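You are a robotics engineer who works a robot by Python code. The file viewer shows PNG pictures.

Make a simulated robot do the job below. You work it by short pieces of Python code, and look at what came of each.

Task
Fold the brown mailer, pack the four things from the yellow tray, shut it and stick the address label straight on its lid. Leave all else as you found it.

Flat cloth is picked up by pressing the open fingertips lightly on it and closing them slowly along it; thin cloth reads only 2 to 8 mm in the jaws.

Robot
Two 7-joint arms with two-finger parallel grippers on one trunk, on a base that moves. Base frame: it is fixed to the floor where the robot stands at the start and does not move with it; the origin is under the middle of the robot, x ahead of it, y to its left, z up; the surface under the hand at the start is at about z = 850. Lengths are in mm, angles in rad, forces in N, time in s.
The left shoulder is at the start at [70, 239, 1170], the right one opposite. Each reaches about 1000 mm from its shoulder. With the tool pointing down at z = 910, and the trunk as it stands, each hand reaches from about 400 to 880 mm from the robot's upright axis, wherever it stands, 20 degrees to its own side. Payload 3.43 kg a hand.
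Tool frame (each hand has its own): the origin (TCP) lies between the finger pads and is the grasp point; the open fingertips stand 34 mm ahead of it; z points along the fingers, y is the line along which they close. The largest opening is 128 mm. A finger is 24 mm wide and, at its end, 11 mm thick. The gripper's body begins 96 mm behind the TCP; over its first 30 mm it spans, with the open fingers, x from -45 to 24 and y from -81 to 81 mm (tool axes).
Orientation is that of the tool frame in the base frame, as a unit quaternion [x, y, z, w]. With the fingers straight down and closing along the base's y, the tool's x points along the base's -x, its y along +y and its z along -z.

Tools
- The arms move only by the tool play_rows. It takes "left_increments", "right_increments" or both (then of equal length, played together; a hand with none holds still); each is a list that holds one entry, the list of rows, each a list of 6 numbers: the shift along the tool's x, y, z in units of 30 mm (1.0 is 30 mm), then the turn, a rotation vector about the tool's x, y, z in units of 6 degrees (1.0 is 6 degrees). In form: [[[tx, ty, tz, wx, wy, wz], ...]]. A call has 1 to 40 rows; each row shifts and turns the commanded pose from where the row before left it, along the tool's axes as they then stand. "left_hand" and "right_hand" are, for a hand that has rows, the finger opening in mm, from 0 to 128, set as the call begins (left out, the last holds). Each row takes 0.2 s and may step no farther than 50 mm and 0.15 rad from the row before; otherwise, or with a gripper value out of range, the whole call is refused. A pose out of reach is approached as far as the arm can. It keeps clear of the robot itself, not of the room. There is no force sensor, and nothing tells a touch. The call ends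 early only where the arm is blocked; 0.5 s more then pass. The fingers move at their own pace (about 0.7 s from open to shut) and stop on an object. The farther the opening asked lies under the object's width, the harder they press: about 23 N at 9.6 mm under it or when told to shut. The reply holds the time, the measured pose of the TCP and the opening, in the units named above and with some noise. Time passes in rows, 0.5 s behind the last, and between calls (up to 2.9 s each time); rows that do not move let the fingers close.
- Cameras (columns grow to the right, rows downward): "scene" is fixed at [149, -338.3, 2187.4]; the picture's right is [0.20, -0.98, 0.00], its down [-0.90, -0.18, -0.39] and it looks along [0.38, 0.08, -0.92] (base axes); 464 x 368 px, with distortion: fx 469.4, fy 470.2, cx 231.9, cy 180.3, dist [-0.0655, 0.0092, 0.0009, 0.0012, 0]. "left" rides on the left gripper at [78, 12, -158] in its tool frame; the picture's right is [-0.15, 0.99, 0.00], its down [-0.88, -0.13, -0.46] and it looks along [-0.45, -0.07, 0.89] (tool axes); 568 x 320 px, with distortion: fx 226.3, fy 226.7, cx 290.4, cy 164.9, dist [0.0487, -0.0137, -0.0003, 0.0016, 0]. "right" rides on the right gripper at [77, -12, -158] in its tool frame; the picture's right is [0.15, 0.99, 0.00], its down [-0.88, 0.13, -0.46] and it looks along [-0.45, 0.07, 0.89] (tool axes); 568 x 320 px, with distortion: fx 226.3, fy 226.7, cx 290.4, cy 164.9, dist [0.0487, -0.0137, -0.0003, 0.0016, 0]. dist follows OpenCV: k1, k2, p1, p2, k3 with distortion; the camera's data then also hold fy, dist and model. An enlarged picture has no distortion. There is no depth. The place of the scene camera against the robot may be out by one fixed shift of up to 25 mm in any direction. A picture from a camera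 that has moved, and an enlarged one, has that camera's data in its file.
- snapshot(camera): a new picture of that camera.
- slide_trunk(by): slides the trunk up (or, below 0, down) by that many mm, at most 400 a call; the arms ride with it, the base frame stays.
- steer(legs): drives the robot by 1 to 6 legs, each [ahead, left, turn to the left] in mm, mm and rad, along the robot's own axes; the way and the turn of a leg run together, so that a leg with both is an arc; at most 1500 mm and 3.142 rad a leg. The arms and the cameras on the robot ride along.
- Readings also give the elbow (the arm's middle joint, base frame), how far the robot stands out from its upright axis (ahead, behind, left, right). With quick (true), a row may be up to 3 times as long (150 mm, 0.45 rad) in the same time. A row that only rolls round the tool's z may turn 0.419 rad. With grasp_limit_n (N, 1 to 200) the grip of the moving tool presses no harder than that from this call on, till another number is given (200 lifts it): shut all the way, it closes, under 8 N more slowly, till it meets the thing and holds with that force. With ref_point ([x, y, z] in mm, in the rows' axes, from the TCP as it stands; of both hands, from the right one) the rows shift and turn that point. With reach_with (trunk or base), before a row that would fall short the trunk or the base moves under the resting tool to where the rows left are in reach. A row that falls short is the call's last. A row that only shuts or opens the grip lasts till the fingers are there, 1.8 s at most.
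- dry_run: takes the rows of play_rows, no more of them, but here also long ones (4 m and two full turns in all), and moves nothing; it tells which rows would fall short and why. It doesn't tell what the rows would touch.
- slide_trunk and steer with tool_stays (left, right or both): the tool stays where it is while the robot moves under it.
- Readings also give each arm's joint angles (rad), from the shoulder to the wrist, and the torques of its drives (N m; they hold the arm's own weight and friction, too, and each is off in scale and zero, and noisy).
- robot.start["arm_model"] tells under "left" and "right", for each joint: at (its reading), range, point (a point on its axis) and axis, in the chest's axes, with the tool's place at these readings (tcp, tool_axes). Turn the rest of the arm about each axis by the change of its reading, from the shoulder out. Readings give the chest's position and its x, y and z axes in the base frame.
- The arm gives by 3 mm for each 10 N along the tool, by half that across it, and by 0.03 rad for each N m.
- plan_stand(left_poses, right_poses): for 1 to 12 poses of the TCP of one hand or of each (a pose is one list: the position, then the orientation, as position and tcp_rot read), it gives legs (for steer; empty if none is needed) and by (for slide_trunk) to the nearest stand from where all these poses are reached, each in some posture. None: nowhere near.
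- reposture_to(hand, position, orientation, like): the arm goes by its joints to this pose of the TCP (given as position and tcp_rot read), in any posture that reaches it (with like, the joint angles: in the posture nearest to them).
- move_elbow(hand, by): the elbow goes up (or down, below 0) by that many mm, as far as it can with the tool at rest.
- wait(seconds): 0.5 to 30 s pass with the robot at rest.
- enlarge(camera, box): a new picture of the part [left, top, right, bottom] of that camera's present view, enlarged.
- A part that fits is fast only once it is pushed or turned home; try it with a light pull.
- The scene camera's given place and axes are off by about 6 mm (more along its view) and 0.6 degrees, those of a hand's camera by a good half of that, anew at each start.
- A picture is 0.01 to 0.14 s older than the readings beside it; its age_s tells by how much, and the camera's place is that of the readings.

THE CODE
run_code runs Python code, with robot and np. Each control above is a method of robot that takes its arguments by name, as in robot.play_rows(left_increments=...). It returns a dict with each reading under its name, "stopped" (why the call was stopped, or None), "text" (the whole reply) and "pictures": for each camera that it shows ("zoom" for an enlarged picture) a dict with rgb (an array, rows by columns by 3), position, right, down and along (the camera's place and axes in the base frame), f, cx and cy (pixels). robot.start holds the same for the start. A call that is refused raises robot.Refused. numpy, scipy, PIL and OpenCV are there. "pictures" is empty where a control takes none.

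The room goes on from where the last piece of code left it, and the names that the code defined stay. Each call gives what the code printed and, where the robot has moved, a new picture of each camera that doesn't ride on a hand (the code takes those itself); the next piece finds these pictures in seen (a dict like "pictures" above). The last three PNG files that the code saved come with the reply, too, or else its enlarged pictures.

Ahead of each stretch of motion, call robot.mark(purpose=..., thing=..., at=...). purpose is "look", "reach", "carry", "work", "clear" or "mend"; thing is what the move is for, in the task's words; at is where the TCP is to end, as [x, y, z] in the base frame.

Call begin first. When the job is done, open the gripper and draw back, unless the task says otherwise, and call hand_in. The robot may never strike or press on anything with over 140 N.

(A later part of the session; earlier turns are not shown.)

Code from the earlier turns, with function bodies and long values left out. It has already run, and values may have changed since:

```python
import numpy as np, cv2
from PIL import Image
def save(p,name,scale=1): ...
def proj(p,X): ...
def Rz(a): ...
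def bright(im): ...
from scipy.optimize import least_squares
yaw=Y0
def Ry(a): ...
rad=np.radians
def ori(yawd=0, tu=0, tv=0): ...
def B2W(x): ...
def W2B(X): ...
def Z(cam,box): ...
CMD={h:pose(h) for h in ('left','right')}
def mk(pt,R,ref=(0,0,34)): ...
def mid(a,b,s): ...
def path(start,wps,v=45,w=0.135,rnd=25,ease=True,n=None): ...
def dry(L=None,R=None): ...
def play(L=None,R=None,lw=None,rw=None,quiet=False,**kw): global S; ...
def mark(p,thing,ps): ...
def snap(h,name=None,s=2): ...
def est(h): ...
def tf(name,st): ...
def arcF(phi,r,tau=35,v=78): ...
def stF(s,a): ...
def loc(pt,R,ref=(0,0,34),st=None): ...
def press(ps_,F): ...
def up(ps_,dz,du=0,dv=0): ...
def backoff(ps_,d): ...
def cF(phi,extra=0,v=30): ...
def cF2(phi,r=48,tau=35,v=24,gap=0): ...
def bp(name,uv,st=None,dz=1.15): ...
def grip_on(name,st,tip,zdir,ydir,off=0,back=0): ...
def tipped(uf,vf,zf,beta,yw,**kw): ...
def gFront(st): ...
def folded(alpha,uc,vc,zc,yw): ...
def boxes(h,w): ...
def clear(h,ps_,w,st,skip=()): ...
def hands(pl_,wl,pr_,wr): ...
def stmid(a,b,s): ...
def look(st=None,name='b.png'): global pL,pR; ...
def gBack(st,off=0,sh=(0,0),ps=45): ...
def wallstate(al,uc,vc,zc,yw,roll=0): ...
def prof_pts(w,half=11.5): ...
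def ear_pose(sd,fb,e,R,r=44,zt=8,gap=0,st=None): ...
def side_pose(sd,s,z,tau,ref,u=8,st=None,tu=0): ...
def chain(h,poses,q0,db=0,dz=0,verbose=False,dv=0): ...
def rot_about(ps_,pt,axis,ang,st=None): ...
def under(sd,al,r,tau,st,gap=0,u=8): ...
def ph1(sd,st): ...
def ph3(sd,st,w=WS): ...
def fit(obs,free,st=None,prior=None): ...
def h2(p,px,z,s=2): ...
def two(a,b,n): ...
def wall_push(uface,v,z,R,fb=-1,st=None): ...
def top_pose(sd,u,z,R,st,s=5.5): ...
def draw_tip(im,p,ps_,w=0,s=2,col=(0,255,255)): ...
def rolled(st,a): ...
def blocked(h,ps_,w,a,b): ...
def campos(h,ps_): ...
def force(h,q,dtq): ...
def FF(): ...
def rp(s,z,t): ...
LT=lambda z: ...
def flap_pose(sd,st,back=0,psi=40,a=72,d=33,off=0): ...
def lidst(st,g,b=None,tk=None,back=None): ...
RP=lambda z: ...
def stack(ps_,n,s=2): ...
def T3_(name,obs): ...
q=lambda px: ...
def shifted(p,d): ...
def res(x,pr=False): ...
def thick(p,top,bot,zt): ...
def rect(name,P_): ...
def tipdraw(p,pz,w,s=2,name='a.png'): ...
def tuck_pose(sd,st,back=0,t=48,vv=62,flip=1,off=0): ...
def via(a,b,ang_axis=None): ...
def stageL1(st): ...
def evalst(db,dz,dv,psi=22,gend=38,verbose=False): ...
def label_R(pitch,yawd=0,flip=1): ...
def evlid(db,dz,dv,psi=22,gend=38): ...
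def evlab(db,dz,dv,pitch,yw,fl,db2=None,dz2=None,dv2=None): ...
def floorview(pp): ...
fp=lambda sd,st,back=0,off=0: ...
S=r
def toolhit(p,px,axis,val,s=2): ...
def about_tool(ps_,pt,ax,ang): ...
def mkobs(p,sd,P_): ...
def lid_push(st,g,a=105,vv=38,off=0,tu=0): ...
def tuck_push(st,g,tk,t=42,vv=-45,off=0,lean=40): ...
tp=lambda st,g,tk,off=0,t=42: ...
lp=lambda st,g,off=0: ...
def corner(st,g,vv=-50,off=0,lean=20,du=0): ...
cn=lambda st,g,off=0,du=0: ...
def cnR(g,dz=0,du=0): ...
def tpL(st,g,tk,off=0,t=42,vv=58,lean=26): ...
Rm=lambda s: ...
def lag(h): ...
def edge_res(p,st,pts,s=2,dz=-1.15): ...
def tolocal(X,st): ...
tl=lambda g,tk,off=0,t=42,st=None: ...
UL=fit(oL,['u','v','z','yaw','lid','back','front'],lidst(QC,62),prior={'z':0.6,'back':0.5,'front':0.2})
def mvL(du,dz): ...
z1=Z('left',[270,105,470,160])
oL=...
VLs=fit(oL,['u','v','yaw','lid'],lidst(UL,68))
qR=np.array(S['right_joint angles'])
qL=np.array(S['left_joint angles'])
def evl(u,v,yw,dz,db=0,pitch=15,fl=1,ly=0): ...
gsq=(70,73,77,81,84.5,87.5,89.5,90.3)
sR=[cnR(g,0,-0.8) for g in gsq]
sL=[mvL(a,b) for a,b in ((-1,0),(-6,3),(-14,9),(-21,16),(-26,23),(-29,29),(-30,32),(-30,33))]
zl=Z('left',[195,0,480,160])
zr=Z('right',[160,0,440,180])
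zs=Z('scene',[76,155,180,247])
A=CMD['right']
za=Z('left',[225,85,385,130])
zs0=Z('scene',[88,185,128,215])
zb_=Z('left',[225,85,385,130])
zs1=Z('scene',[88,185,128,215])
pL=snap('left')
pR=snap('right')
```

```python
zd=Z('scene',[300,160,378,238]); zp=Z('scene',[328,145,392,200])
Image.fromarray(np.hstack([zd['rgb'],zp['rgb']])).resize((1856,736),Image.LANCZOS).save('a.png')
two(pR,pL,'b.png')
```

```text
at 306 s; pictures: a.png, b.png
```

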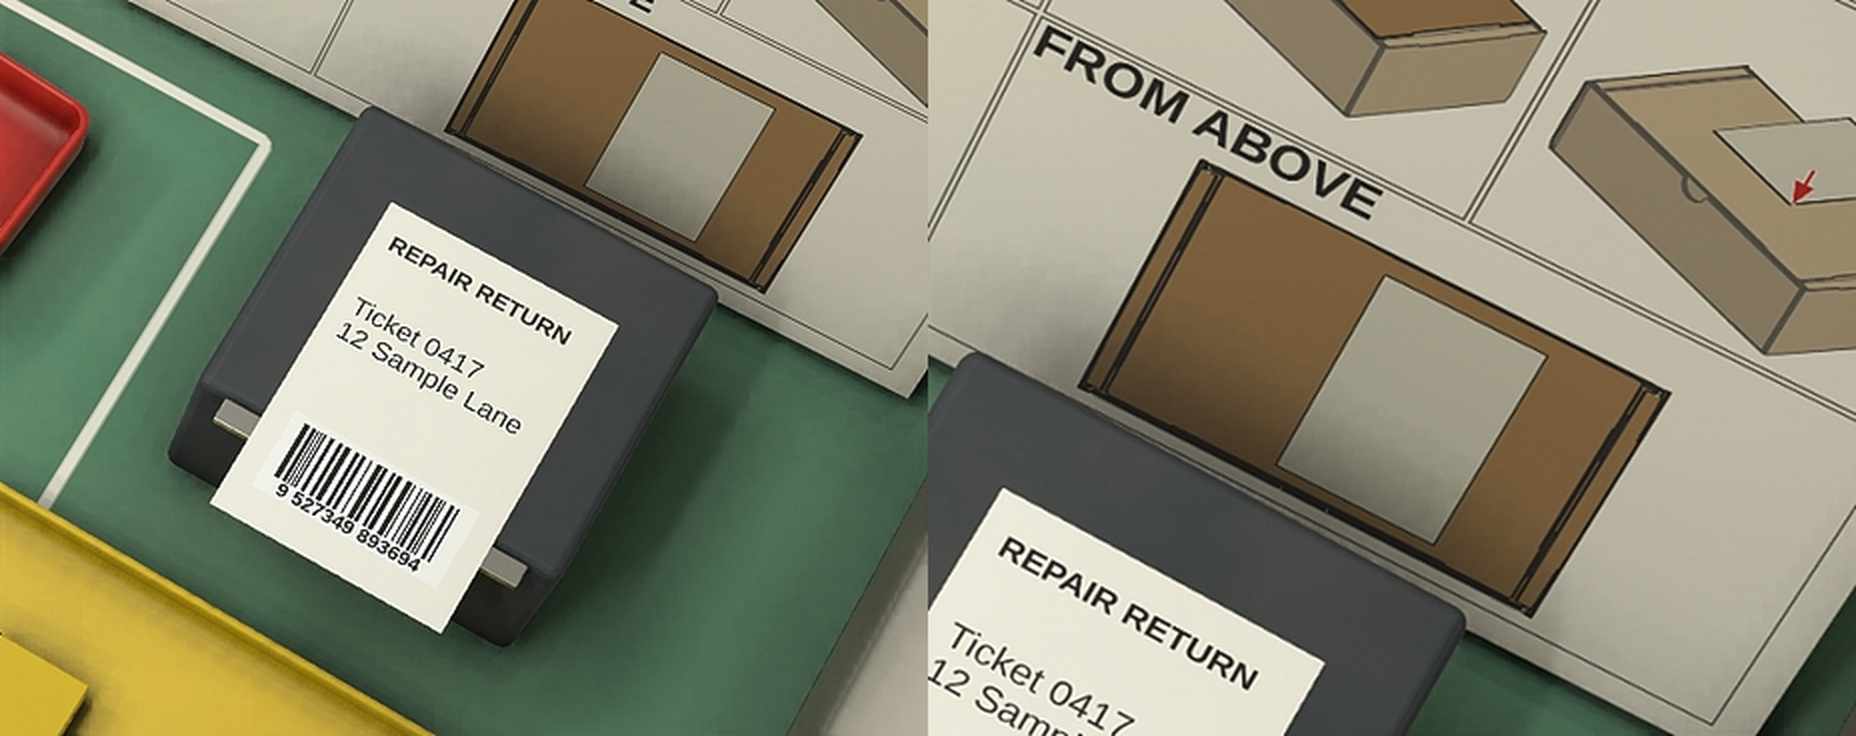

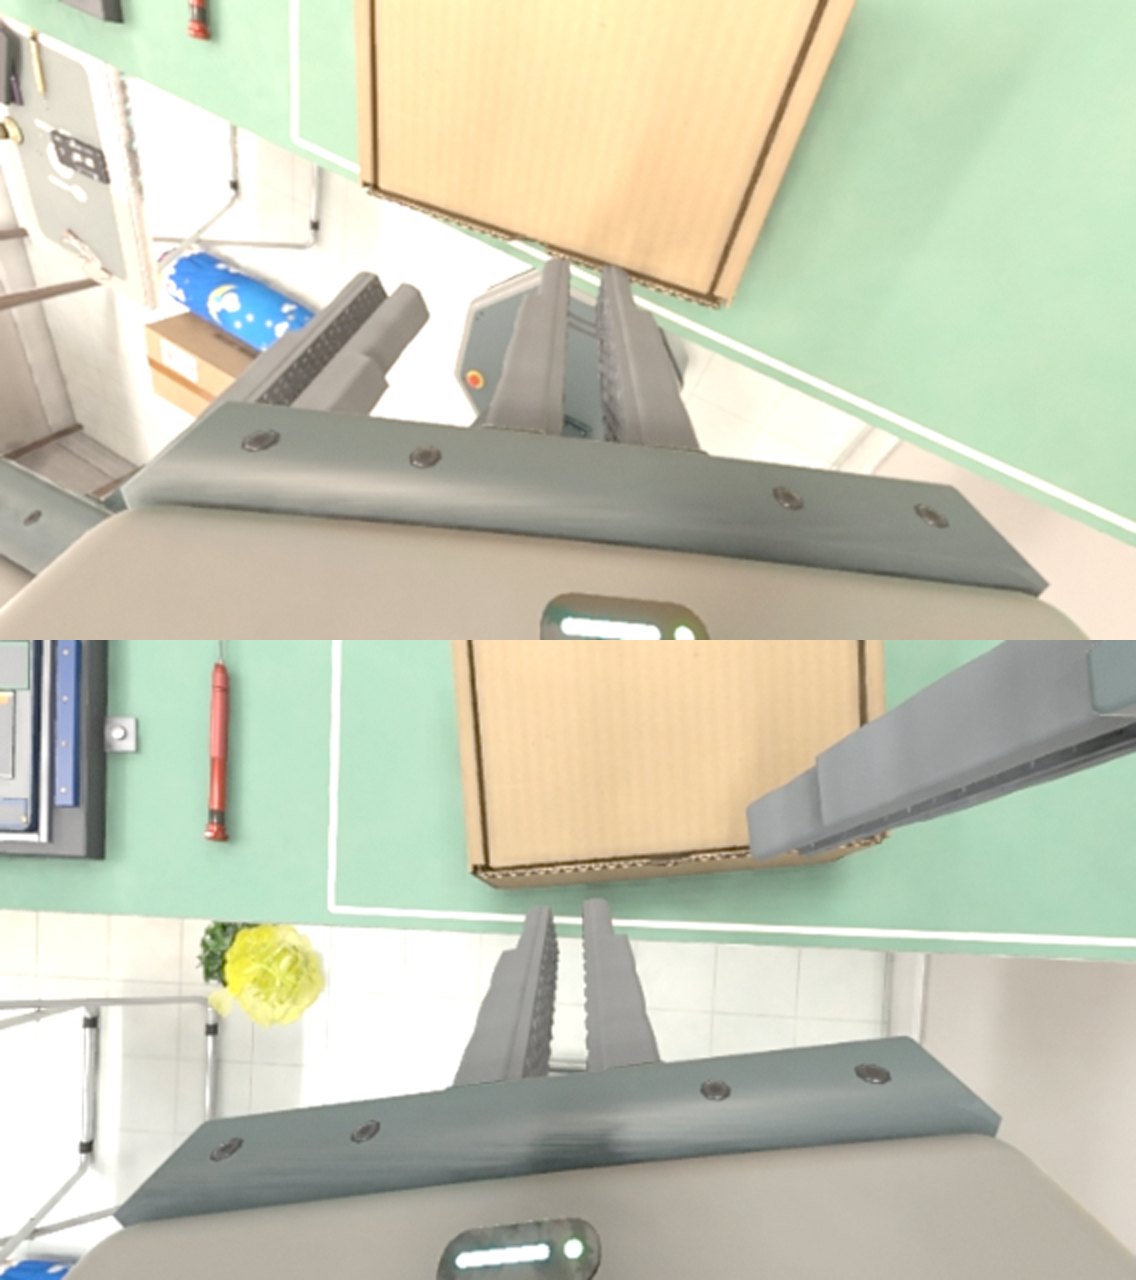

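```python
qR=np.array(S['right_joint angles']); qL=np.array(S['left_joint angles'])
BX=lidst(dict(VLs),90,88,88)
def evl2(dz,db,pitch,fl,ly,dv=0):
    top=CMD['right']
    lab=mk((181,-474,73),label_R(pitch,ly,fl)); pl=loc((-44,-22,80),label_R(pitch,ly,fl),st=BX)
    d=chain('right',path(top,[backoff(lab,60),lab],w=0.2,v=70),qR,db,dz,dv=dv)
    f=chain('right',path(lab,[backoff(up(lab,30),50),up(pl,30),pl],w=0.2,v=70),d[4],db,dz,dv=dv)
    return d,f
res=[]
for db in (0,-60,-110):
    for dz in (-120,-180,-240):
        for pitch in (11,16):
            for ly in (0,18):
                for fl in (1,-1):
                    d,f=evl2(dz,db,pitch,fl,ly)
                    if d[0]<1 and f[0]<1: res.append((min(d[1],f[1]),db,dz,pitch,ly,fl,d[1:4],f[1:4],f[4].round(2).tolist()))
for x in sorted(res,reverse=True)[:16]: print(x)
```

```text
(0.19, -110, -240, 16, 0, 1, (0.2, 104, -457), (0.19, 117, -472), [1.78, 0.66, -1.6, 2.21, -2.67, 1.43, -0.03])
(0.18, -60, -240, 16, 18, 1, (0.23, 82, -486), (0.18, 80, -506), [1.54, 0.87, -1.3, 2.33, -2.58, 1.13, -0.27])
(0.17, -60, -240, 16, 18, -1, (0.28, 85, -475), (0.17, 62, -506), [1.48, 0.86, -1.21, 2.33, -2.56, 1.16, 2.82])
(0.16, -60, -240, 16, 0, 1, (0.23, 112, -488), (0.16, 122, -495), [1.78, 0.67, -1.57, 2.35, -2.65, 1.57, 0.02])
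(0.15, -60, -180, 16, 18, -1, (0.37, 111, -481), (0.15, 53, -510), [1.24, 0.84, -1.12, 2.35, -2.71, 1.15, 2.76])
(0.15, -60, -240, 11, 18, 1, (0.23, 63, -494), (0.15, 46, -510), [1.42, 0.86, -1.22, 2.36, -2.71, 1.13, -0.3])
(0.15, -60, -240, 11, 18, -1, (0.28, 66, -481), (0.15, 23, -510), [1.34, 0.84, -1.11, 2.36, -2.69, 1.16, 2.77])
(0.14, -60, -180, 16, 18, 1, (0.32, 108, -492), (0.14, 76, -509), [1.32, 0.86, -1.22, 2.35, -2.73, 1.12, -0.31])
(0.12, -110, -240, 16, 0, -1, (0.25, 94, -462), (0.12, 67, -472), [1.51, 0.63, -1.26, 2.21, -2.72, 1.55, 2.88])
(0.1, -60, -240, 16, 0, -1, (0.28, 89, -492), (0.1, 60, -494), [1.49, 0.62, -1.21, 2.35, -2.71, 1.7, 2.9])
(0.06, -60, -240, 11, 0, 1, (0.23, 116, -494), (0.06, 110, -500), [1.7, 0.67, -1.54, 2.38, -2.8, 1.6, 0.0])
(0.05, -110, -240, 11, 0, 1, (0.2, 96, -465), (0.05, 116, -478), [1.69, 0.67, -1.55, 2.24, -2.82, 1.46, -0.03])
(0.04, -60, -120, 11, 18, -1, (0.45, 122, -487), (0.04, 129, -510), [1.91, 0.76, -2.25, 2.35, -0.19, -1.07, 0.51])
(0.04, -60, -180, 16, 0, 1, (0.31, 147, -492), (0.04, 152, -499), [1.61, 0.67, -1.56, 2.38, -2.82, 1.6, 0.01])
(0.04, -60, -180, 11, 18, -1, (0.37, 93, -486), (0.04, 4, -513), [1.07, 0.8, -0.98, 2.37, -2.82, 1.15, 2.67])
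(0.04, -110, -180, 16, 0, 1, (0.28, 134, -462), (0.04, 151, -477), [1.6, 0.66, -1.57, 2.23, -2.82, 1.46, -0.04])
at 306 s; pictures: none, as the robot has not moved
```

```python
def labpath(pitch,ly,fl,yv=10):
    A=CMD['right']
    lab=mk((181,-474,73),label_R(pitch,ly,fl)); pl=loc((-44,-22,80),label_R(pitch,ly,fl),st=BX)
    m1=mk((40,-330,115),label_R(40,yv+10,fl)); m2=mk((110,-440,85),label_R(pitch,yv,fl))
    s1=path(A,[m1,m2,backoff(lab,45),lab],w=0.22,v=75,ease=False)
    s2=path(lab,[backoff(up(lab,30),50),up(pl,30),pl],w=0.22,v=70,ease=False)
    return s1,s2
for pitch,ly,fl,yv in ((12,0,-1,10),(12,0,-1,22),(12,0,1,10),(12,0,1,22),(12,15,-1,20),(12,15,1,20)):
    s1,s2=labpath(pitch,ly,fl,yv); d=chain('right',s1,qR); f=chain('right',s2,d[4])
    print(pitch,ly,fl,yv,len(s1),len(s2),d[:4],d[4].round(2),f[:4],f[4].round(2)); dry(R=s1+s2)
```

```text
12 0 -1 10 11 9 (0.0, 0.52, 129, -523) [ 0.84  0.99 -0.85  1.17 -2.34  0.15  1.98] (110.3, 0.02, -88, -485) [-0.04 -0.38 -0.    2.43 -2.84  1.07  1.05]
dry: right hand would fall short: row 18, 19, 20 (row 18: the arm would meet the robot's body; short by 62.0 mm and 0.0 rad; another posture of the arm reaches the last pose; with reach_with the robot looks for a place from which the rows are in reach)
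12 0 -1 22 12 9 (0.0, 0.69, 129, -517) [ 1.12  1.06 -1.37  1.17 -0.61 -0.12  0.51] (0.0, 0.08, 136, -515) [ 1.16  0.65 -1.78  2.41 -0.34 -1.68  0.08]
dry: every row is in reach
12 0 1 10 12 9 (0.0, 0.48, 129, -523) [ 0.86  1.   -0.88  1.17 -2.38  0.14 -1.11] (112.3, 0.02, -87, -487) [-0.04 -0.38 -0.01  2.43 -2.84  1.07 -2.09]
dry: right hand would fall short: row 19, 20, 21 (row 19: the arm would meet the robot's body; short by 63.0 mm and 0.0 rad; another posture of the arm reaches the last pose; with reach_with the robot looks for a place from which the rows are in reach)
12 0 1 22 14 9 (0.0, 0.23, 129, -518) [ 1.16  1.07 -1.44  1.17 -0.74 -0.13 -2.47] (0.0, 0.08, 136, -514) [ 1.43  0.57 -2.1   2.41 -0.26 -1.76 -2.79]
dry: every row is in reach
12 15 -1 20 11 9 (0.0, 0.69, 127, -519) [ 0.91  0.94 -0.81  0.87 -0.67  0.47  0.25] (0.0, 0.11, 134, -523) [ 1.19  0.85 -1.79  2.4  -0.39 -1.22  0.13]
dry: every row is in reach
12 15 1 20 13 9 (0.0, 0.16, 127, -519) [ 0.88  0.93 -0.74  0.87 -0.77  0.49 -2.84] (0.0, 0.11, 134, -522) [ 1.41  0.8  -2.07  2.4  -0.42 -1.29 -2.82]
dry: every row is in reach
at 306 s; pictures: scene
```

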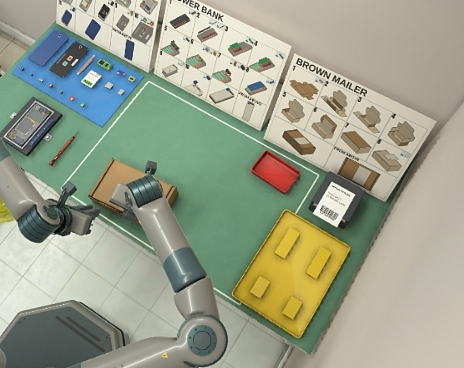

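```python
PIT,LY=11,11
def corners(h,ps_,w):
    g=np.array([(a,b,c) for a in (-1,1) for b in (-1,1) for c in (-1,1)])
    return np.array([W2B(ps_[0]+ps_[1]@(np.array(c)+x*np.array(e))) for n,(c,e) in boxes(h,w).items() for x in g])
LAB=mk((182+3.5,-466-1,73),label_R(PIT,LY,-1)); PRE=backoff(LAB,48)
A=CMD['right']
m1=mk((20,-300,120),label_R(42,22,-1)); m1=mk((20,-300,120),Rz(-yaw)@mid(A,PRE,0.62)[1])
pR_=path(A,[up(A,12,10,-30),m1,backoff(up(PRE,6),22),(PRE,20)],v=46,w=0.135,rnd=40)
HL=loc((42,-22,118),ori(180),st=BX)
pL_=path(CMD['left'],[up(CMD['left'],18,40,0),HL],v=30,rnd=30,n=len(pR_)-3); pL_=[CMD['left']]*3+pL_
C=[corners('right',p_,26) for p_ in pR_]
print(len(pR_),'min z',[int(c[:,2].min()) for c in C]); print('min v',int(min(c[:,1].min() for c in C)),'at grasp',corners('right',LAB,26).min(0).round())
print(min(hands(a,26,b,26) for a,b in zip(pL_,pR_)))
d=chain('right',pR_+[LAB],qR); print(d)
PLC=loc((-43,-22+8,80),label_R(PIT,LY,-1),st=BX)
s2=path(LAB,[backoff(up(LAB,30),50),up(PLC,30),PLC],w=0.22,v=70,ease=False); print(chain('right',s2,d[4]))
dry(R=pR_+[LAB]+s2); dry(L=pL_,R=pR_)
```

```text
17 min z [95, 99, 98, 97, 96, 96, 96, 96, 96, 95, 91, 85, 78, 65, 52, 41, 38]
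min v -618 at grasp [-145. -608.   30.]
(42.3, 'body', 'body')
(0.0, 0.58, 124, -525, array([ 0.90075819,  0.96616929, -0.8764481 ,  0.97178663, -0.65065827,
        0.3009261 ,  0.27986104]))
(0.0, 0.1, 131, -520, array([ 1.11419551,  0.78482095, -1.72431305,  2.40140649, -0.39286722,
       -1.34619489,  0.06550733]))
dry: every row is in reach
dry: every row is in reach
at 306 s; pictures: scene
```

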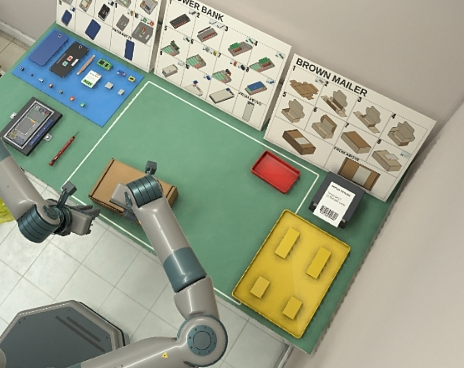

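```python
PIT,LY=11,9
LAB=mk((182+3.5,-456-1,73),label_R(PIT,LY,-1)); PRE=up(LAB,3,-38,2)
m1=mk((20,-290,120),Rz(-yaw)@mid(A,PRE,0.62)[1])
pR_=path(A,[up(A,12,10,-30),m1,up(PRE,12,-22,14),(PRE,20)],v=46,w=0.135,rnd=40)
pL_=path(CMD['left'],[up(CMD['left'],18,40,0),HL],v=30,rnd=30,n=len(pR_)-3); pL_=[CMD['left']]*3+pL_
C=[corners('right',p_,26) for p_ in pR_+[LAB]]
mv=min(c[:,1].min() for c in C); print(len(pR_),'min z',int(min(c[:,2].min() for c in C)),'min v',int(mv),min(hands(a,26,b,26) for a,b in zip(pL_,pR_)))
d=chain('right',pR_+[LAB],qR); print(d)
PLC=loc((-43,-22+18,80),label_R(PIT,LY,-1),st=BX)
s2=path(LAB,[backoff(up(LAB,30),50),up(PLC,30),PLC],w=0.22,v=70,ease=False); print(chain('right',s2,d[4]))
if mv>-598 and dry(R=pR_+[LAB]+s2) and dry(L=pL_,R=pR_):
    mark('reach','address label',LAB)
    play(L=pL_,R=pR_,lw=30,rw=24)
    look(BX,'a.png')
```

```text
17 min z 30 min v -591 (43.0, 'body', 'body')
(0.0, 0.58, 124, -524, array([ 0.83044659,  0.94837445, -0.75554656,  1.0501635 , -1.01646633,
        0.24929744,  0.58401925]))
(0.0, 0.09, 131, -516, array([ 1.2610544 ,  0.70039888, -1.90699221,  2.40042698, -0.38328584,
       -1.48774239,  0.18310586]))
dry: every row is in reach
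dry: every row is in reach
left tip [ -2.5  24.  118.1] meas-cmd [-1.5  1.1  0.1] [ 0.004 -0.001  0.007] w 29.4 q [1.681, -0.073, -1.552, 0.97, -1.492, 1.639, 1.166] tq [32.55, 1.42, 7.63, -2.36, -0.19, 0.05, 0.27] elbow [-205.  299.  366.]
right tip [ 145.2 -453.1   74.8] meas-cmd [-2.4  1.8 -1.5] [ 0.005 -0.007  0.004] w 24.4 q [0.763, 1.091, -0.829, 1.271, -0.997, 0.12, 0.689] tq [18.23, 12.32, 13.74, 2.74, -0.22, -0.62, 0.09] elbow [-455. -486.  173.]
t 310.4 stopped None chest z 1167.5
at 310 s; pictures: scene, a.png
```

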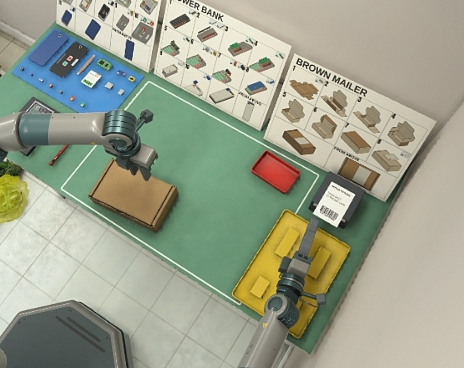

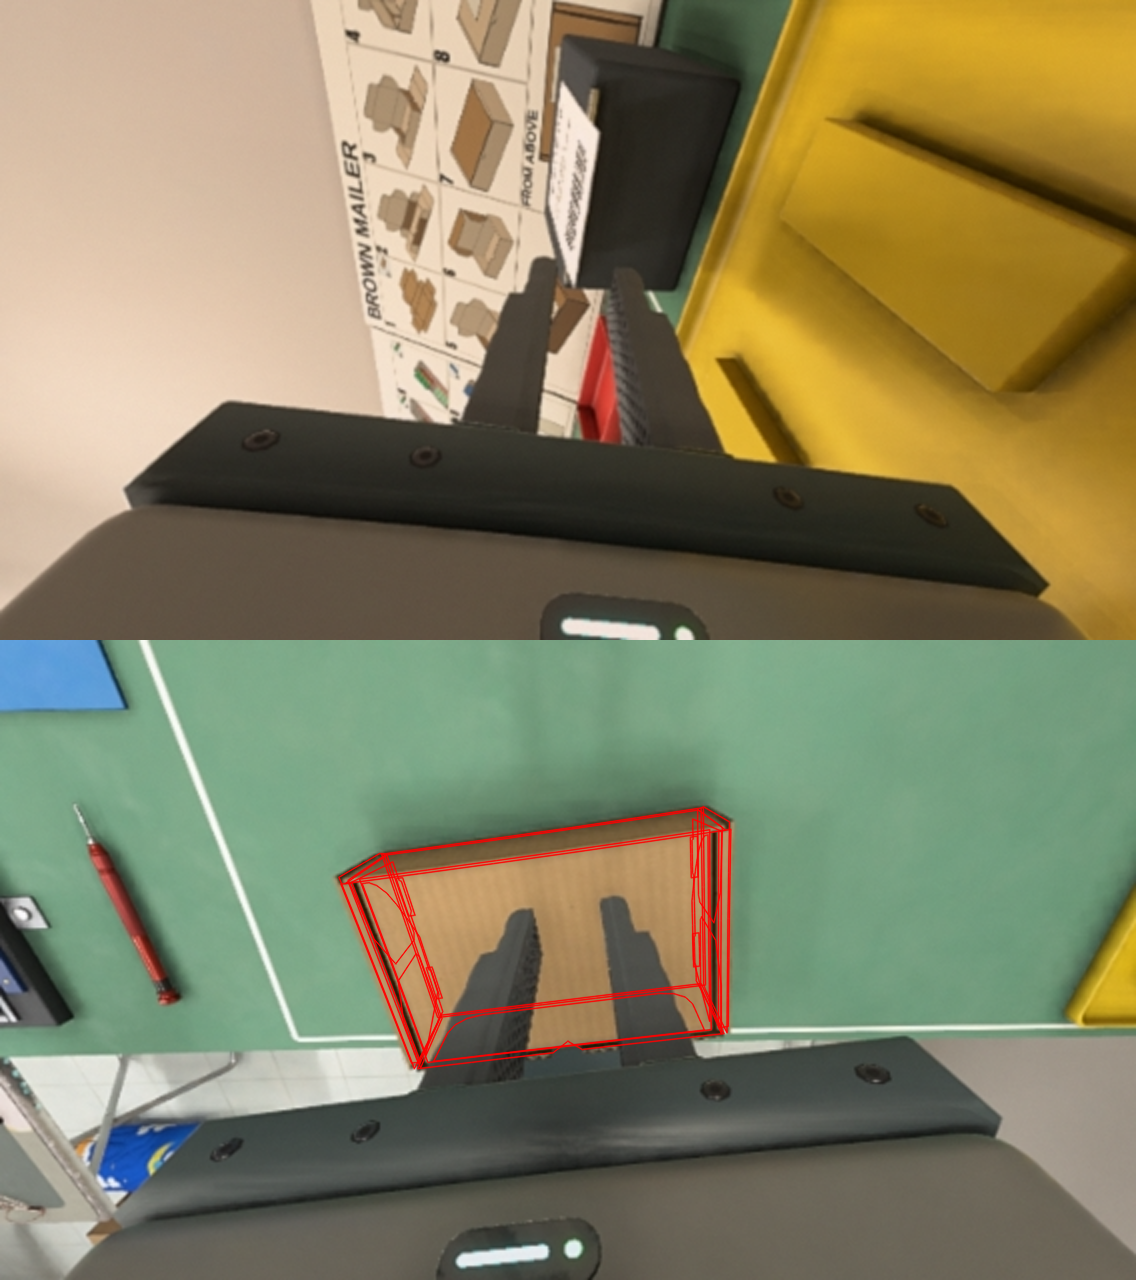

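```python
zr=Z('right',[255,30,335,155]); save(zr,'a.png',2.5)
```

```text
at 310 s; pictures: a.png
```

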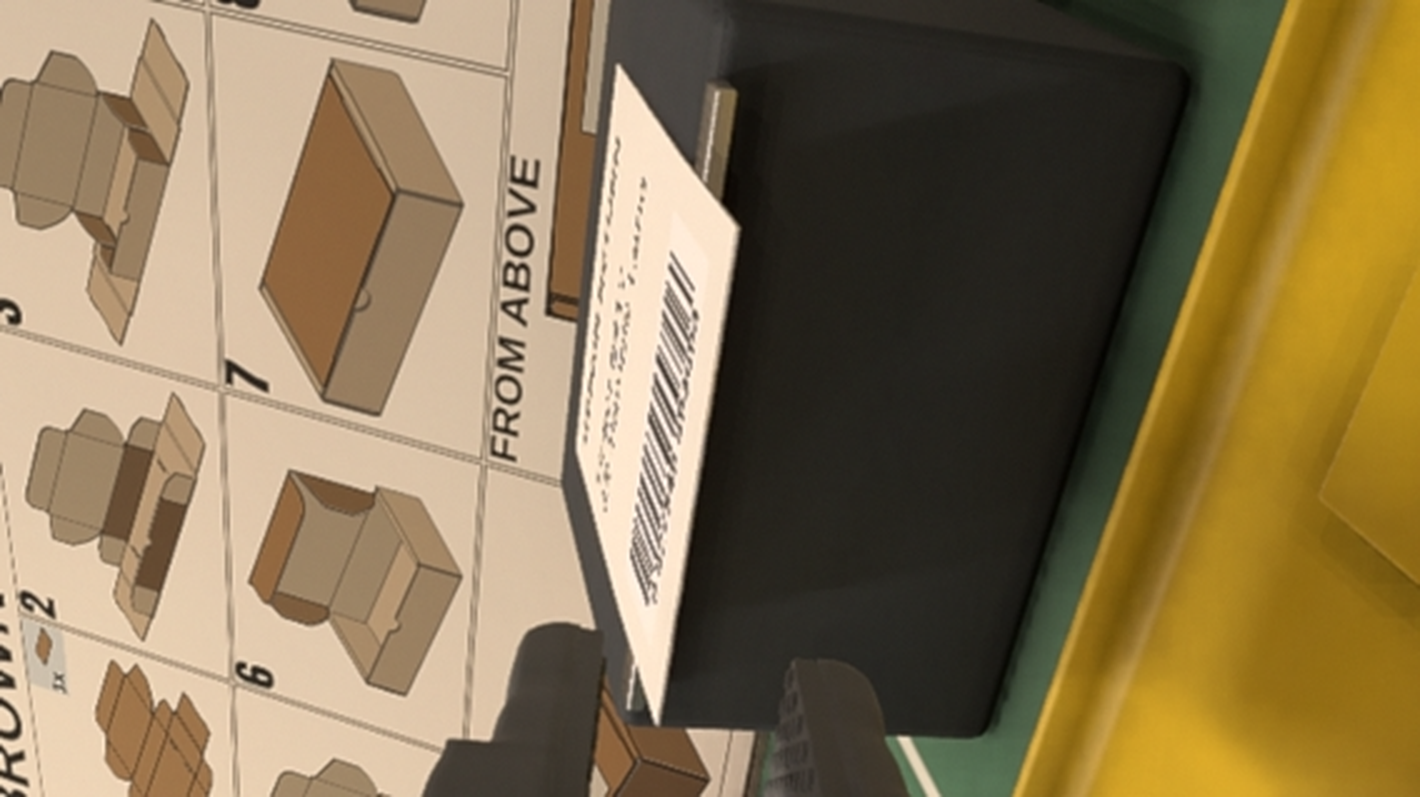

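```python
px=np.array([(741,227),(659,726),(577,456),(618,63)],float)  # near right, near left, far left, far right
# size from the scene picture
zdc=[h2(zd,p_,73+7) for p_ in [(443,634),(210,503),(391,203),(620,324)]]; print('scene size',np.linalg.norm(zdc[0]-zdc[1]).round(1),np.linalg.norm(zdc[1]-zdc[2]).round(1),np.linalg.norm(zdc[3]-zdc[0]).round(1),np.linalg.norm(zdc[2]-zdc[3]).round(1),np.round(zdc,1))
def labc(x,W=76.2,Ln=114.3):
    return np.array([[0,-W/2,0],[0,W/2,0],[Ln,W/2,0],[Ln,-W/2,0]])@(Rz(rad(x[3]))@Ry(rad(x[4]))).T+x[:3]
for W,Ln in ((76.2,114.3),(75,112),(76,110)):
    so=least_squares(lambda x:np.r_[((proj(zr,np.array([B2W(c) for c in labc(x,W,Ln)]))+.5)*2.5-.5-px).ravel(),x[4]*3],[167,-474,73,0,0]); print(W,Ln,so.x.round(1),so.fun.round(1))
print(lag('right'))
for z in (66,68,70): print('bar',z,h2(zr,(722,84),z,2.5).round(1),h2(zr,(634,706),z,2.5).round(1))
```

```text
scene size 76.9 114.1 115.0 76.5 [[ 171.8 -528.3   80. ]
 [ 170.4 -451.5   80. ]
 [ 284.6 -451.2   80. ]
 [ 286.8 -527.7   80. ]]
76.2 114.3 [ 1.704e+02 -4.730e+02  7.350e+01  3.000e-01 -6.000e-01] [-0.5 -1.4  0.3  2.2 -0.3 -3.9  0.7  2.9 -1.9]
75 112 [ 1.674e+02 -4.744e+02  7.430e+01  3.000e-01 -7.000e-01] [-0.5 -1.4  0.3  2.  -0.4 -3.7  0.8  2.7 -2. ]
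76 110 [ 1.700e+02 -4.732e+02  7.370e+01 -1.000e-01 -9.000e-01] [-0.4 -0.7 -0.2  1.  -0.6 -1.7  1.3  1.3 -2.8]
[-2.35492929  1.75915999 -1.50763388]
bar 66 [ 230.6 -518.    66. ] [ 226.8 -404.8   66. ]
bar 68 [ 221.1 -519.5   68. ] [ 217.5 -410.4   68. ]
bar 70 [ 211.7 -520.9   70. ] [ 208.2 -416.    70. ]
at 310 s; pictures: none, as the robot has not moved
```

```python
LAB=mk((171.9+16,-475.3+18,74.6),label_R(PIT,LY,-1))
mark('reach','address label',LAB)
play(R=path(CMD['right'],[LAB],v=14))
z0=Z('right',[245,40,345,165])
r=play(R=[LAB],rw=0,grasp_limit_n=15); print(r['right_width'])
z1=Z('right',[245,40,345,165]); two(z0,z1,'a.png')
zd2=Z('scene',[295,165,373,243]); save(zd2,'b.png',2)
```

```text
left tip [ -2.6  23.8 118.1] meas-cmd [-1.6  1.   0.1] [ 0.004 -0.001  0.007] w 29.4 q [1.681, -0.073, -1.552, 0.972, -1.492, 1.639, 1.168] tq [32.5, 0.92, 7.82, -2.68, -0.15, -0.02, 0.15] elbow [-205.  299.  366.]
right tip [ 186.7 -454.4   74.6] meas-cmd [-1.2  2.7 -0.3] [ 0.006 -0.007  0.008] w 24.4 q [0.831, 0.969, -0.771, 1.087, -1.004, 0.232, 0.595] tq [21.33, 11.6, 12.25, 4.64, -0.08, -0.35, 0.03] elbow [-415. -457.  157.]
t 311.8 stopped None chest z 1167.5
left tip [ -2.7  24.  118.3] meas-cmd [-1.7  1.3  0.3] [ 0.002 -0.001  0.007] w 29.4 q [1.681, -0.073, -1.552, 0.969, -1.492, 1.639, 1.166] tq [32.54, 0.62, 7.9, -2.72, -0.14, 0.03, 0.17] elbow [-205.  299.  366.]
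right tip [ 186.8 -456.    79.7] meas-cmd [-1.2  1.2  4.6] [ 0.006 -0.014  0.003] w 0.4 q [0.831, 0.969, -0.764, 1.087, -1.002, 0.23, 0.592] tq [17.85, 10.4, 9.76, 3.32, -0.07, 0.59, 0.11] elbow [-415. -457.  157.]
t 317.0 stopped None chest z 1167.5
0.4
at 317 s; pictures: scene, a.png, b.png
```

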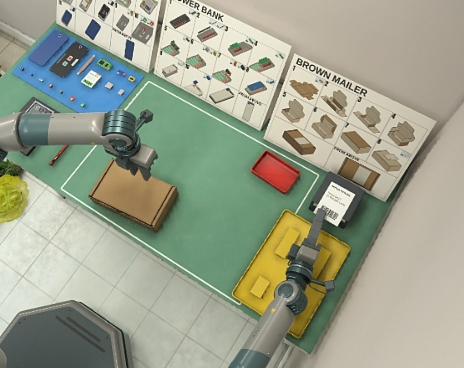

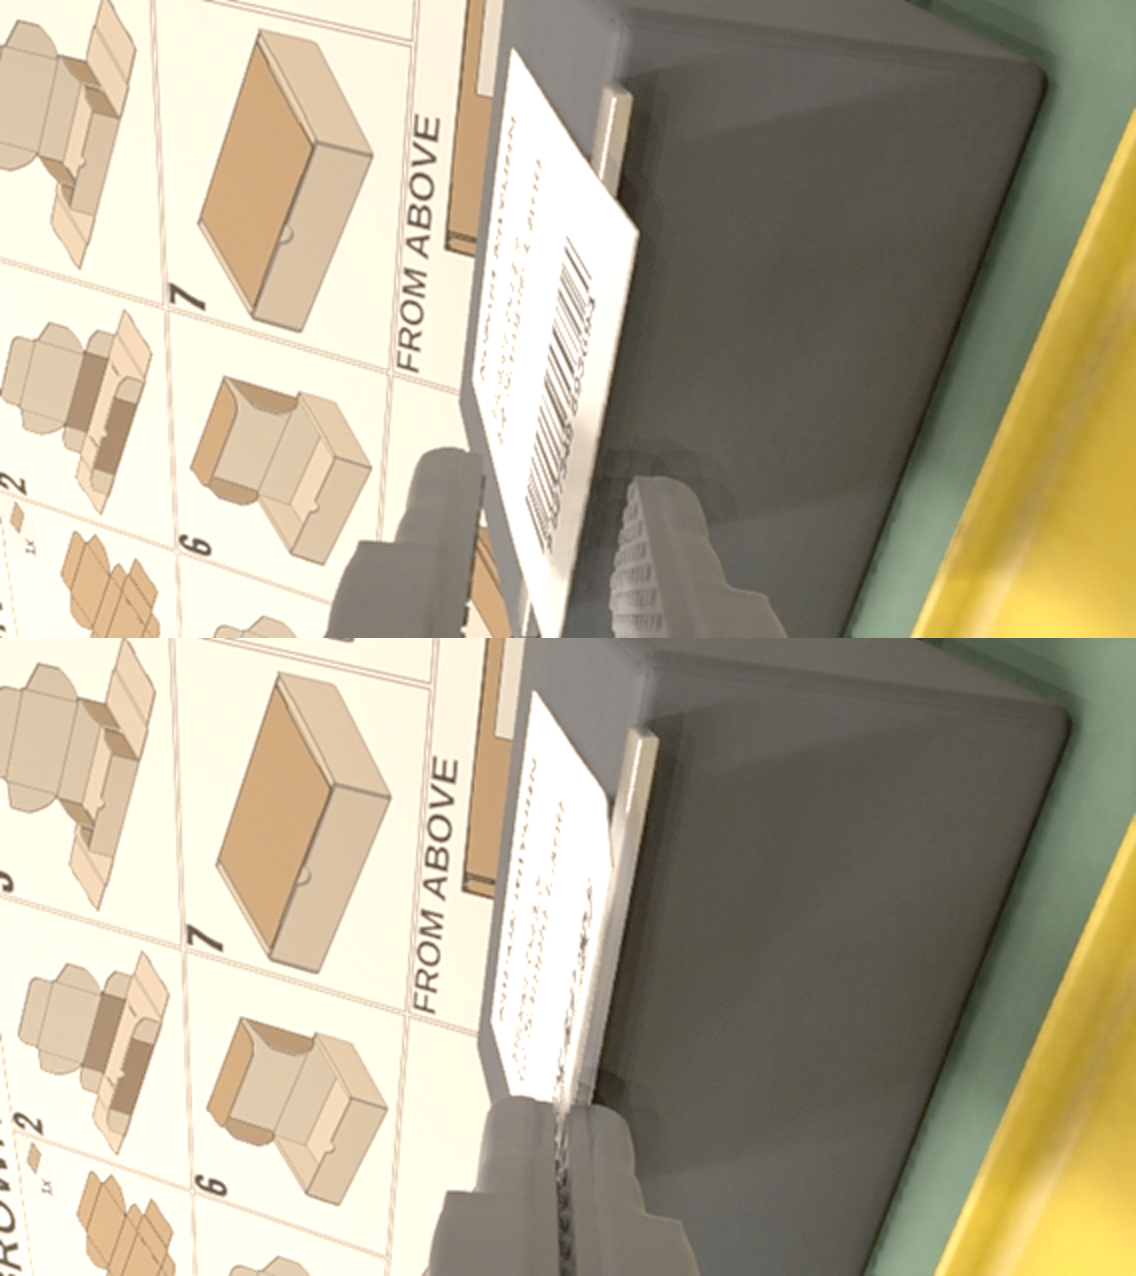

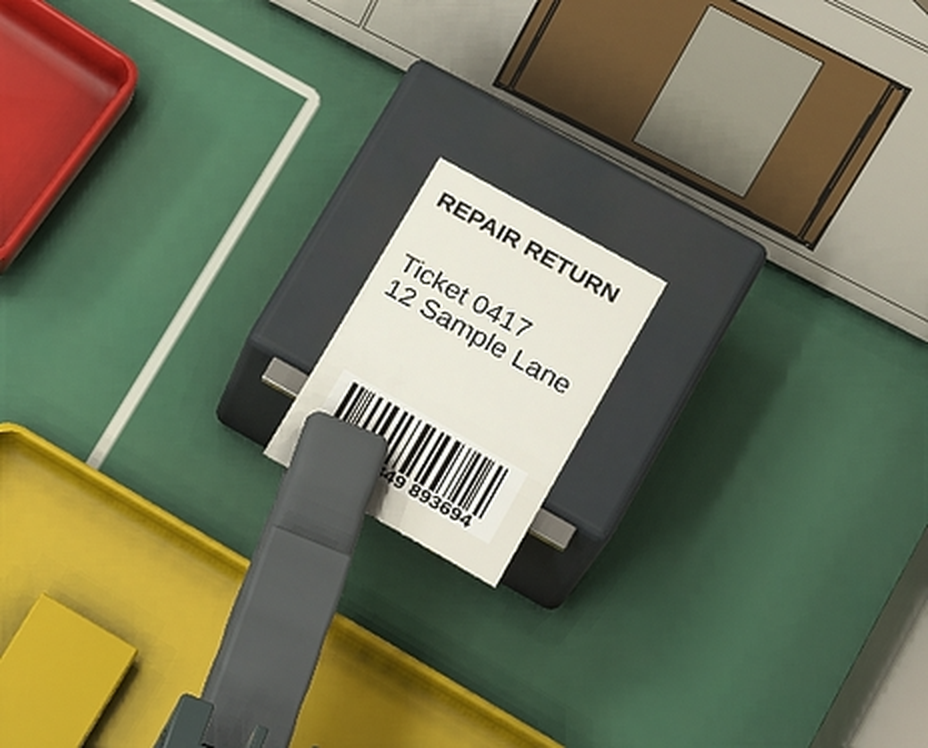

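```python
A=CMD['right']
mark('carry','address label',PLC)
seq=[up(A,dz,du) for dz,du in ((3,0),(9,0),(17,0),(26,-1),(34,-3),(38,-5))]
play(R=seq)
z1=Z('right',[245,20,385,165]); save(z1,'a.png',2)
zd2=Z('scene',[290,160,378,248]); save(zd2,'b.png',2)
```

```text
left tip [ -2.5  24.1 118.3] meas-cmd [-1.5  1.2  0.3] [ 0.004 -0.001  0.007] w 29.4 q [1.681, -0.073, -1.552, 0.97, -1.492, 1.639, 1.166] tq [32.13, 0.53, 7.71, -1.97, -0.21, -0.03, 0.21] elbow [-205.  299.  366.]
right tip [ 181.2 -454.8  114.6] meas-cmd [-1.7  2.3  1.9] [ 0.007 -0.003  0.005] w 0.3 q [0.948, 1.052, -0.948, 1.166, -1.054, 0.182, 0.777] tq [20.33, 10.47, 12.84, 3.67, -0.12, -0.55, 0.11] elbow [-421. -473.  199.]
t 318.6 stopped None chest z 1167.5
at 319 s; pictures: scene, a.png, b.png
```

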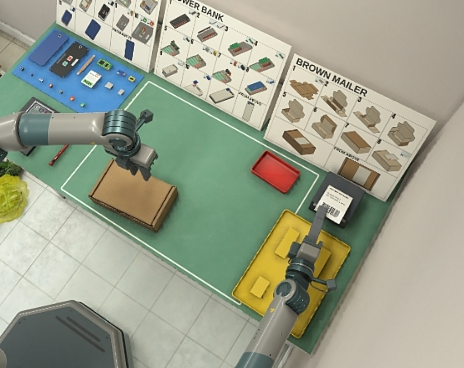

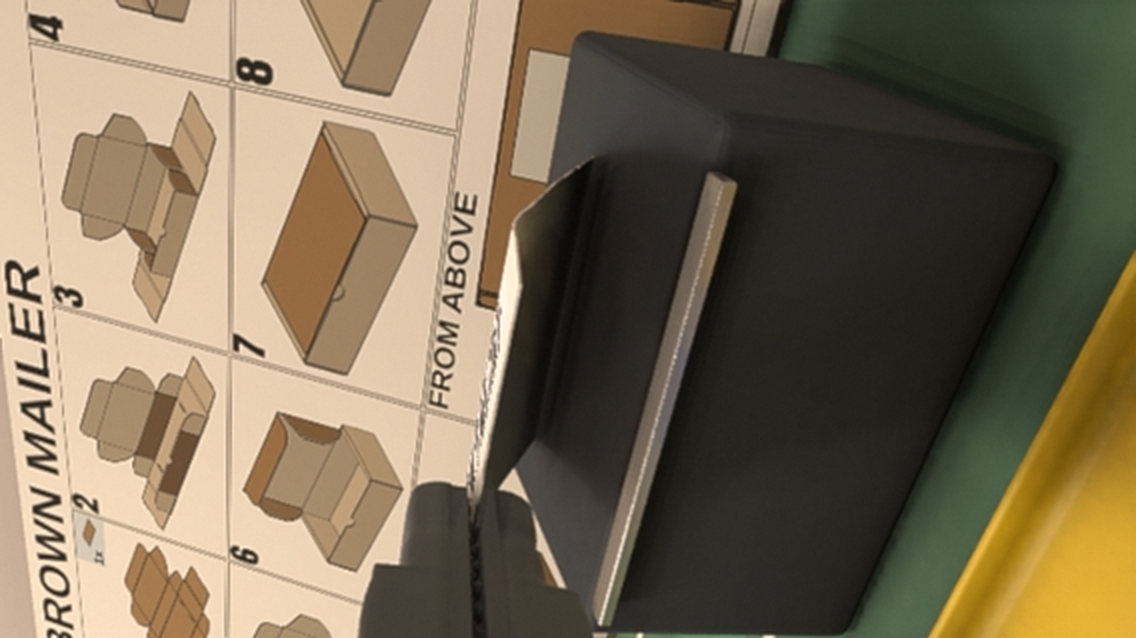

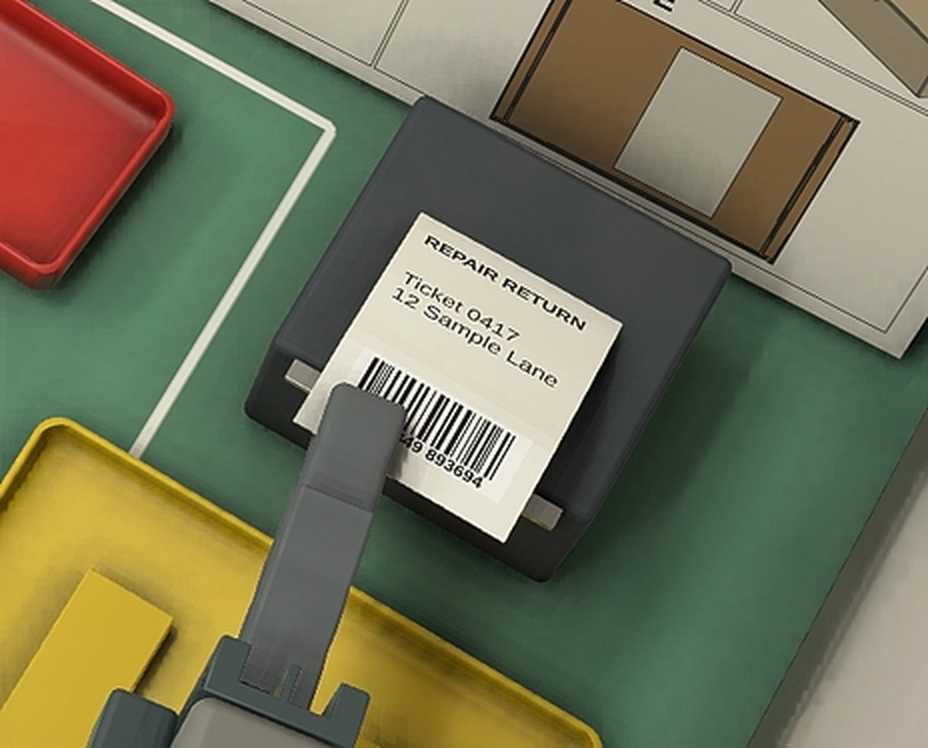

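```python
A=CMD['right']
HOV=loc((-34,-4,136),label_R(PIT,LY,-1),st=BX)
qR=np.array(S['right_joint angles'])
for name,wps in (('a',[up(A,22,-35,10),up(HOV,4,-8,-120),HOV]),('b',[up(A,22,-35,10),mid(up(A,24,-35,10),HOV,0.5),HOV])):
    pR_=path(A,wps,v=40,rnd=40)
    fut=[loc((-41,-4,80),label_R(PIT,LY,-1),st=BX),loc((-75,-4,88),label_R(PIT,LY,-1),st=BX)]
    print(name,len(pR_),chain('right',pR_+fut,qR,verbose=(name=='a'))); dry(R=pR_+fut)
```

```text
[ 0.99  1.09 -1.04  1.21 -1.09  0.14  0.86] 0.0 [ -92. -496.  172.] [-428. -486.  208.]
[ 1.29  1.21 -1.54  1.39 -1.12 -0.06  1.09] 0.0 [-121. -477.  184.] [-448. -508.  267.]
[ 1.55  1.24 -1.91  1.54 -0.86 -0.21  0.93] 0.0 [-143. -447.  186.] [-454. -514.  302.]
[ 1.66  1.25 -2.04  1.68 -0.69 -0.31  0.77] 0.0 [-165. -417.  187.] [-461. -517.  315.]
[ 1.7   1.27 -2.1   1.8  -0.57 -0.4   0.64] 0.0 [-186. -386.  187.] [-467. -519.  320.]
[ 1.72  1.27 -2.12  1.92 -0.48 -0.48  0.54] 0.0 [-207. -356.  188.] [-470. -521.  322.]
[ 1.71  1.27 -2.12  2.03 -0.42 -0.57  0.46] 0.0 [-228. -326.  188.] [-470. -521.  320.]
[ 1.69  1.27 -2.11  2.13 -0.38 -0.67  0.4 ] 0.0 [-249. -295.  189.] [-467. -519.  318.]
[ 1.66  1.25 -2.09  2.23 -0.35 -0.77  0.35] 0.0 [-270. -265.  189.] [-459. -516.  314.]
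[ 1.62  1.21 -2.07  2.32 -0.33 -0.88  0.31] 0.0 [-291. -234.  190.] [-446. -510.  309.]
[ 1.58  1.17 -2.04  2.4  -0.32 -1.01  0.28] 0.0 [-312. -204.  190.] [-428. -501.  303.]
[ 1.53  1.1  -2.02  2.47 -0.31 -1.14  0.25] 0.0 [-331. -172.  190.] [-402. -486.  293.]
[ 1.44  1.   -1.93  2.49 -0.28 -1.26  0.19] 6.0 [-335. -136.  188.] [-369. -462.  272.]
[ 1.38  0.88 -1.85  2.49 -0.25 -1.37  0.15] 1.9 [-336.  -96.  188.] [-333. -428.  251.]
[ 1.36  0.76 -1.82  2.47 -0.23 -1.47  0.13] 0.0 [-335.  -57.  187.] [-300. -390.  239.]
[ 1.35  0.71 -1.8   2.46 -0.22 -1.5   0.11] 0.0 [-334.  -41.  187.] [-289. -373.  232.]
[ 1.23  0.71 -1.85  2.4  -0.37 -1.47  0.14] 0.0 [-341.  -42.  131.] [-301. -372.  191.]
[ 1.15  0.72 -1.81  2.49 -0.41 -1.55  0.07] 1.4 [-373.  -46.  138.] [-314. -377.  170.]
a 16 (9.7, 0.02, 131, -521, array([ 1.15185836,  0.72185936, -1.80508904,  2.49327   , -0.40772735,
       -1.54635983,  0.06500449]))
dry: right hand would fall short: row 13 (row 13: joint 4 at its end (1 is at the shoulder); short by 10.0 mm and 0.0 rad; another posture of the arm reaches the last pose; with reach_with the robot looks for a place from which the rows are in reach)
b 16 (2.4, 0.02, 131, -511, array([ 1.21608014,  0.70832418, -1.88173221,  2.49327   , -0.4057511 ,
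       -1.57046868,  0.1210262 ]))
dry: every row is in reach
at 319 s; pictures: scene
```

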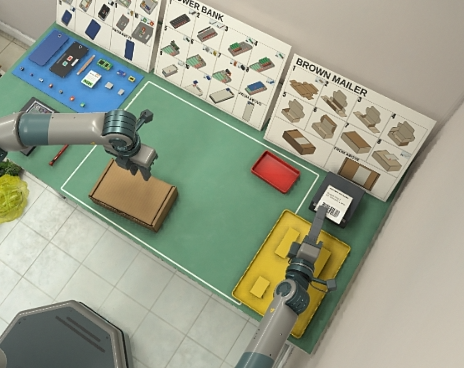

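```python
pR_=path(A,[up(A,22,-35,10),mid(up(A,24,-35,10),HOV,0.5),HOV],v=40,rnd=40)
HL2=loc((46,-22,146),ori(180),st=BX)
pL_=path(CMD['left'],[HL2],v=10,n=9)
print(min(hands(pL_[min(i,len(pL_)-1)],30,b,1) for i,b in enumerate(pR_)))
mark('carry','address label',loc((-41,-4,80),label_R(PIT,LY,-1),st=BX))
if dry(L=pL_,R=pR_): play(L=pL_,R=pR_)
look(BX,'a.png')
zs=Z('scene',[80,150,184,242]); save(dict(zs,rgb=zs['rgb']),'b.png',2.5)
```

```text
(49.2, 'tip+', 'tip-')
dry: every row is in reach
left tip [  1.3  24.6 144.1] meas-cmd [-1.6  1.3 -1.9] [ 0.004 -0.001  0.007] w 29.4 q [1.717, -0.089, -1.536, 0.925, -1.473, 1.674, 1.141] tq [31.87, 1.27, 7.48, -2.82, -0.17, 0.04, 0.19] elbow [-208.  291.  379.]
right tip [-81.9  35.  139.3] meas-cmd [-3.3  3.3  3. ] [ 0.007 -0.009  0.001] w 0.3 q [1.518, 0.656, -2.011, 2.485, -0.229, -1.571, 0.283] tq [18.84, 0.9, 11.25, 3.26, -1.61, 0.02, -0.01] elbow [-269. -354.  286.]
t 323.1 stopped None chest z 1165.8
at 323 s; pictures: scene, a.png, b.png
```

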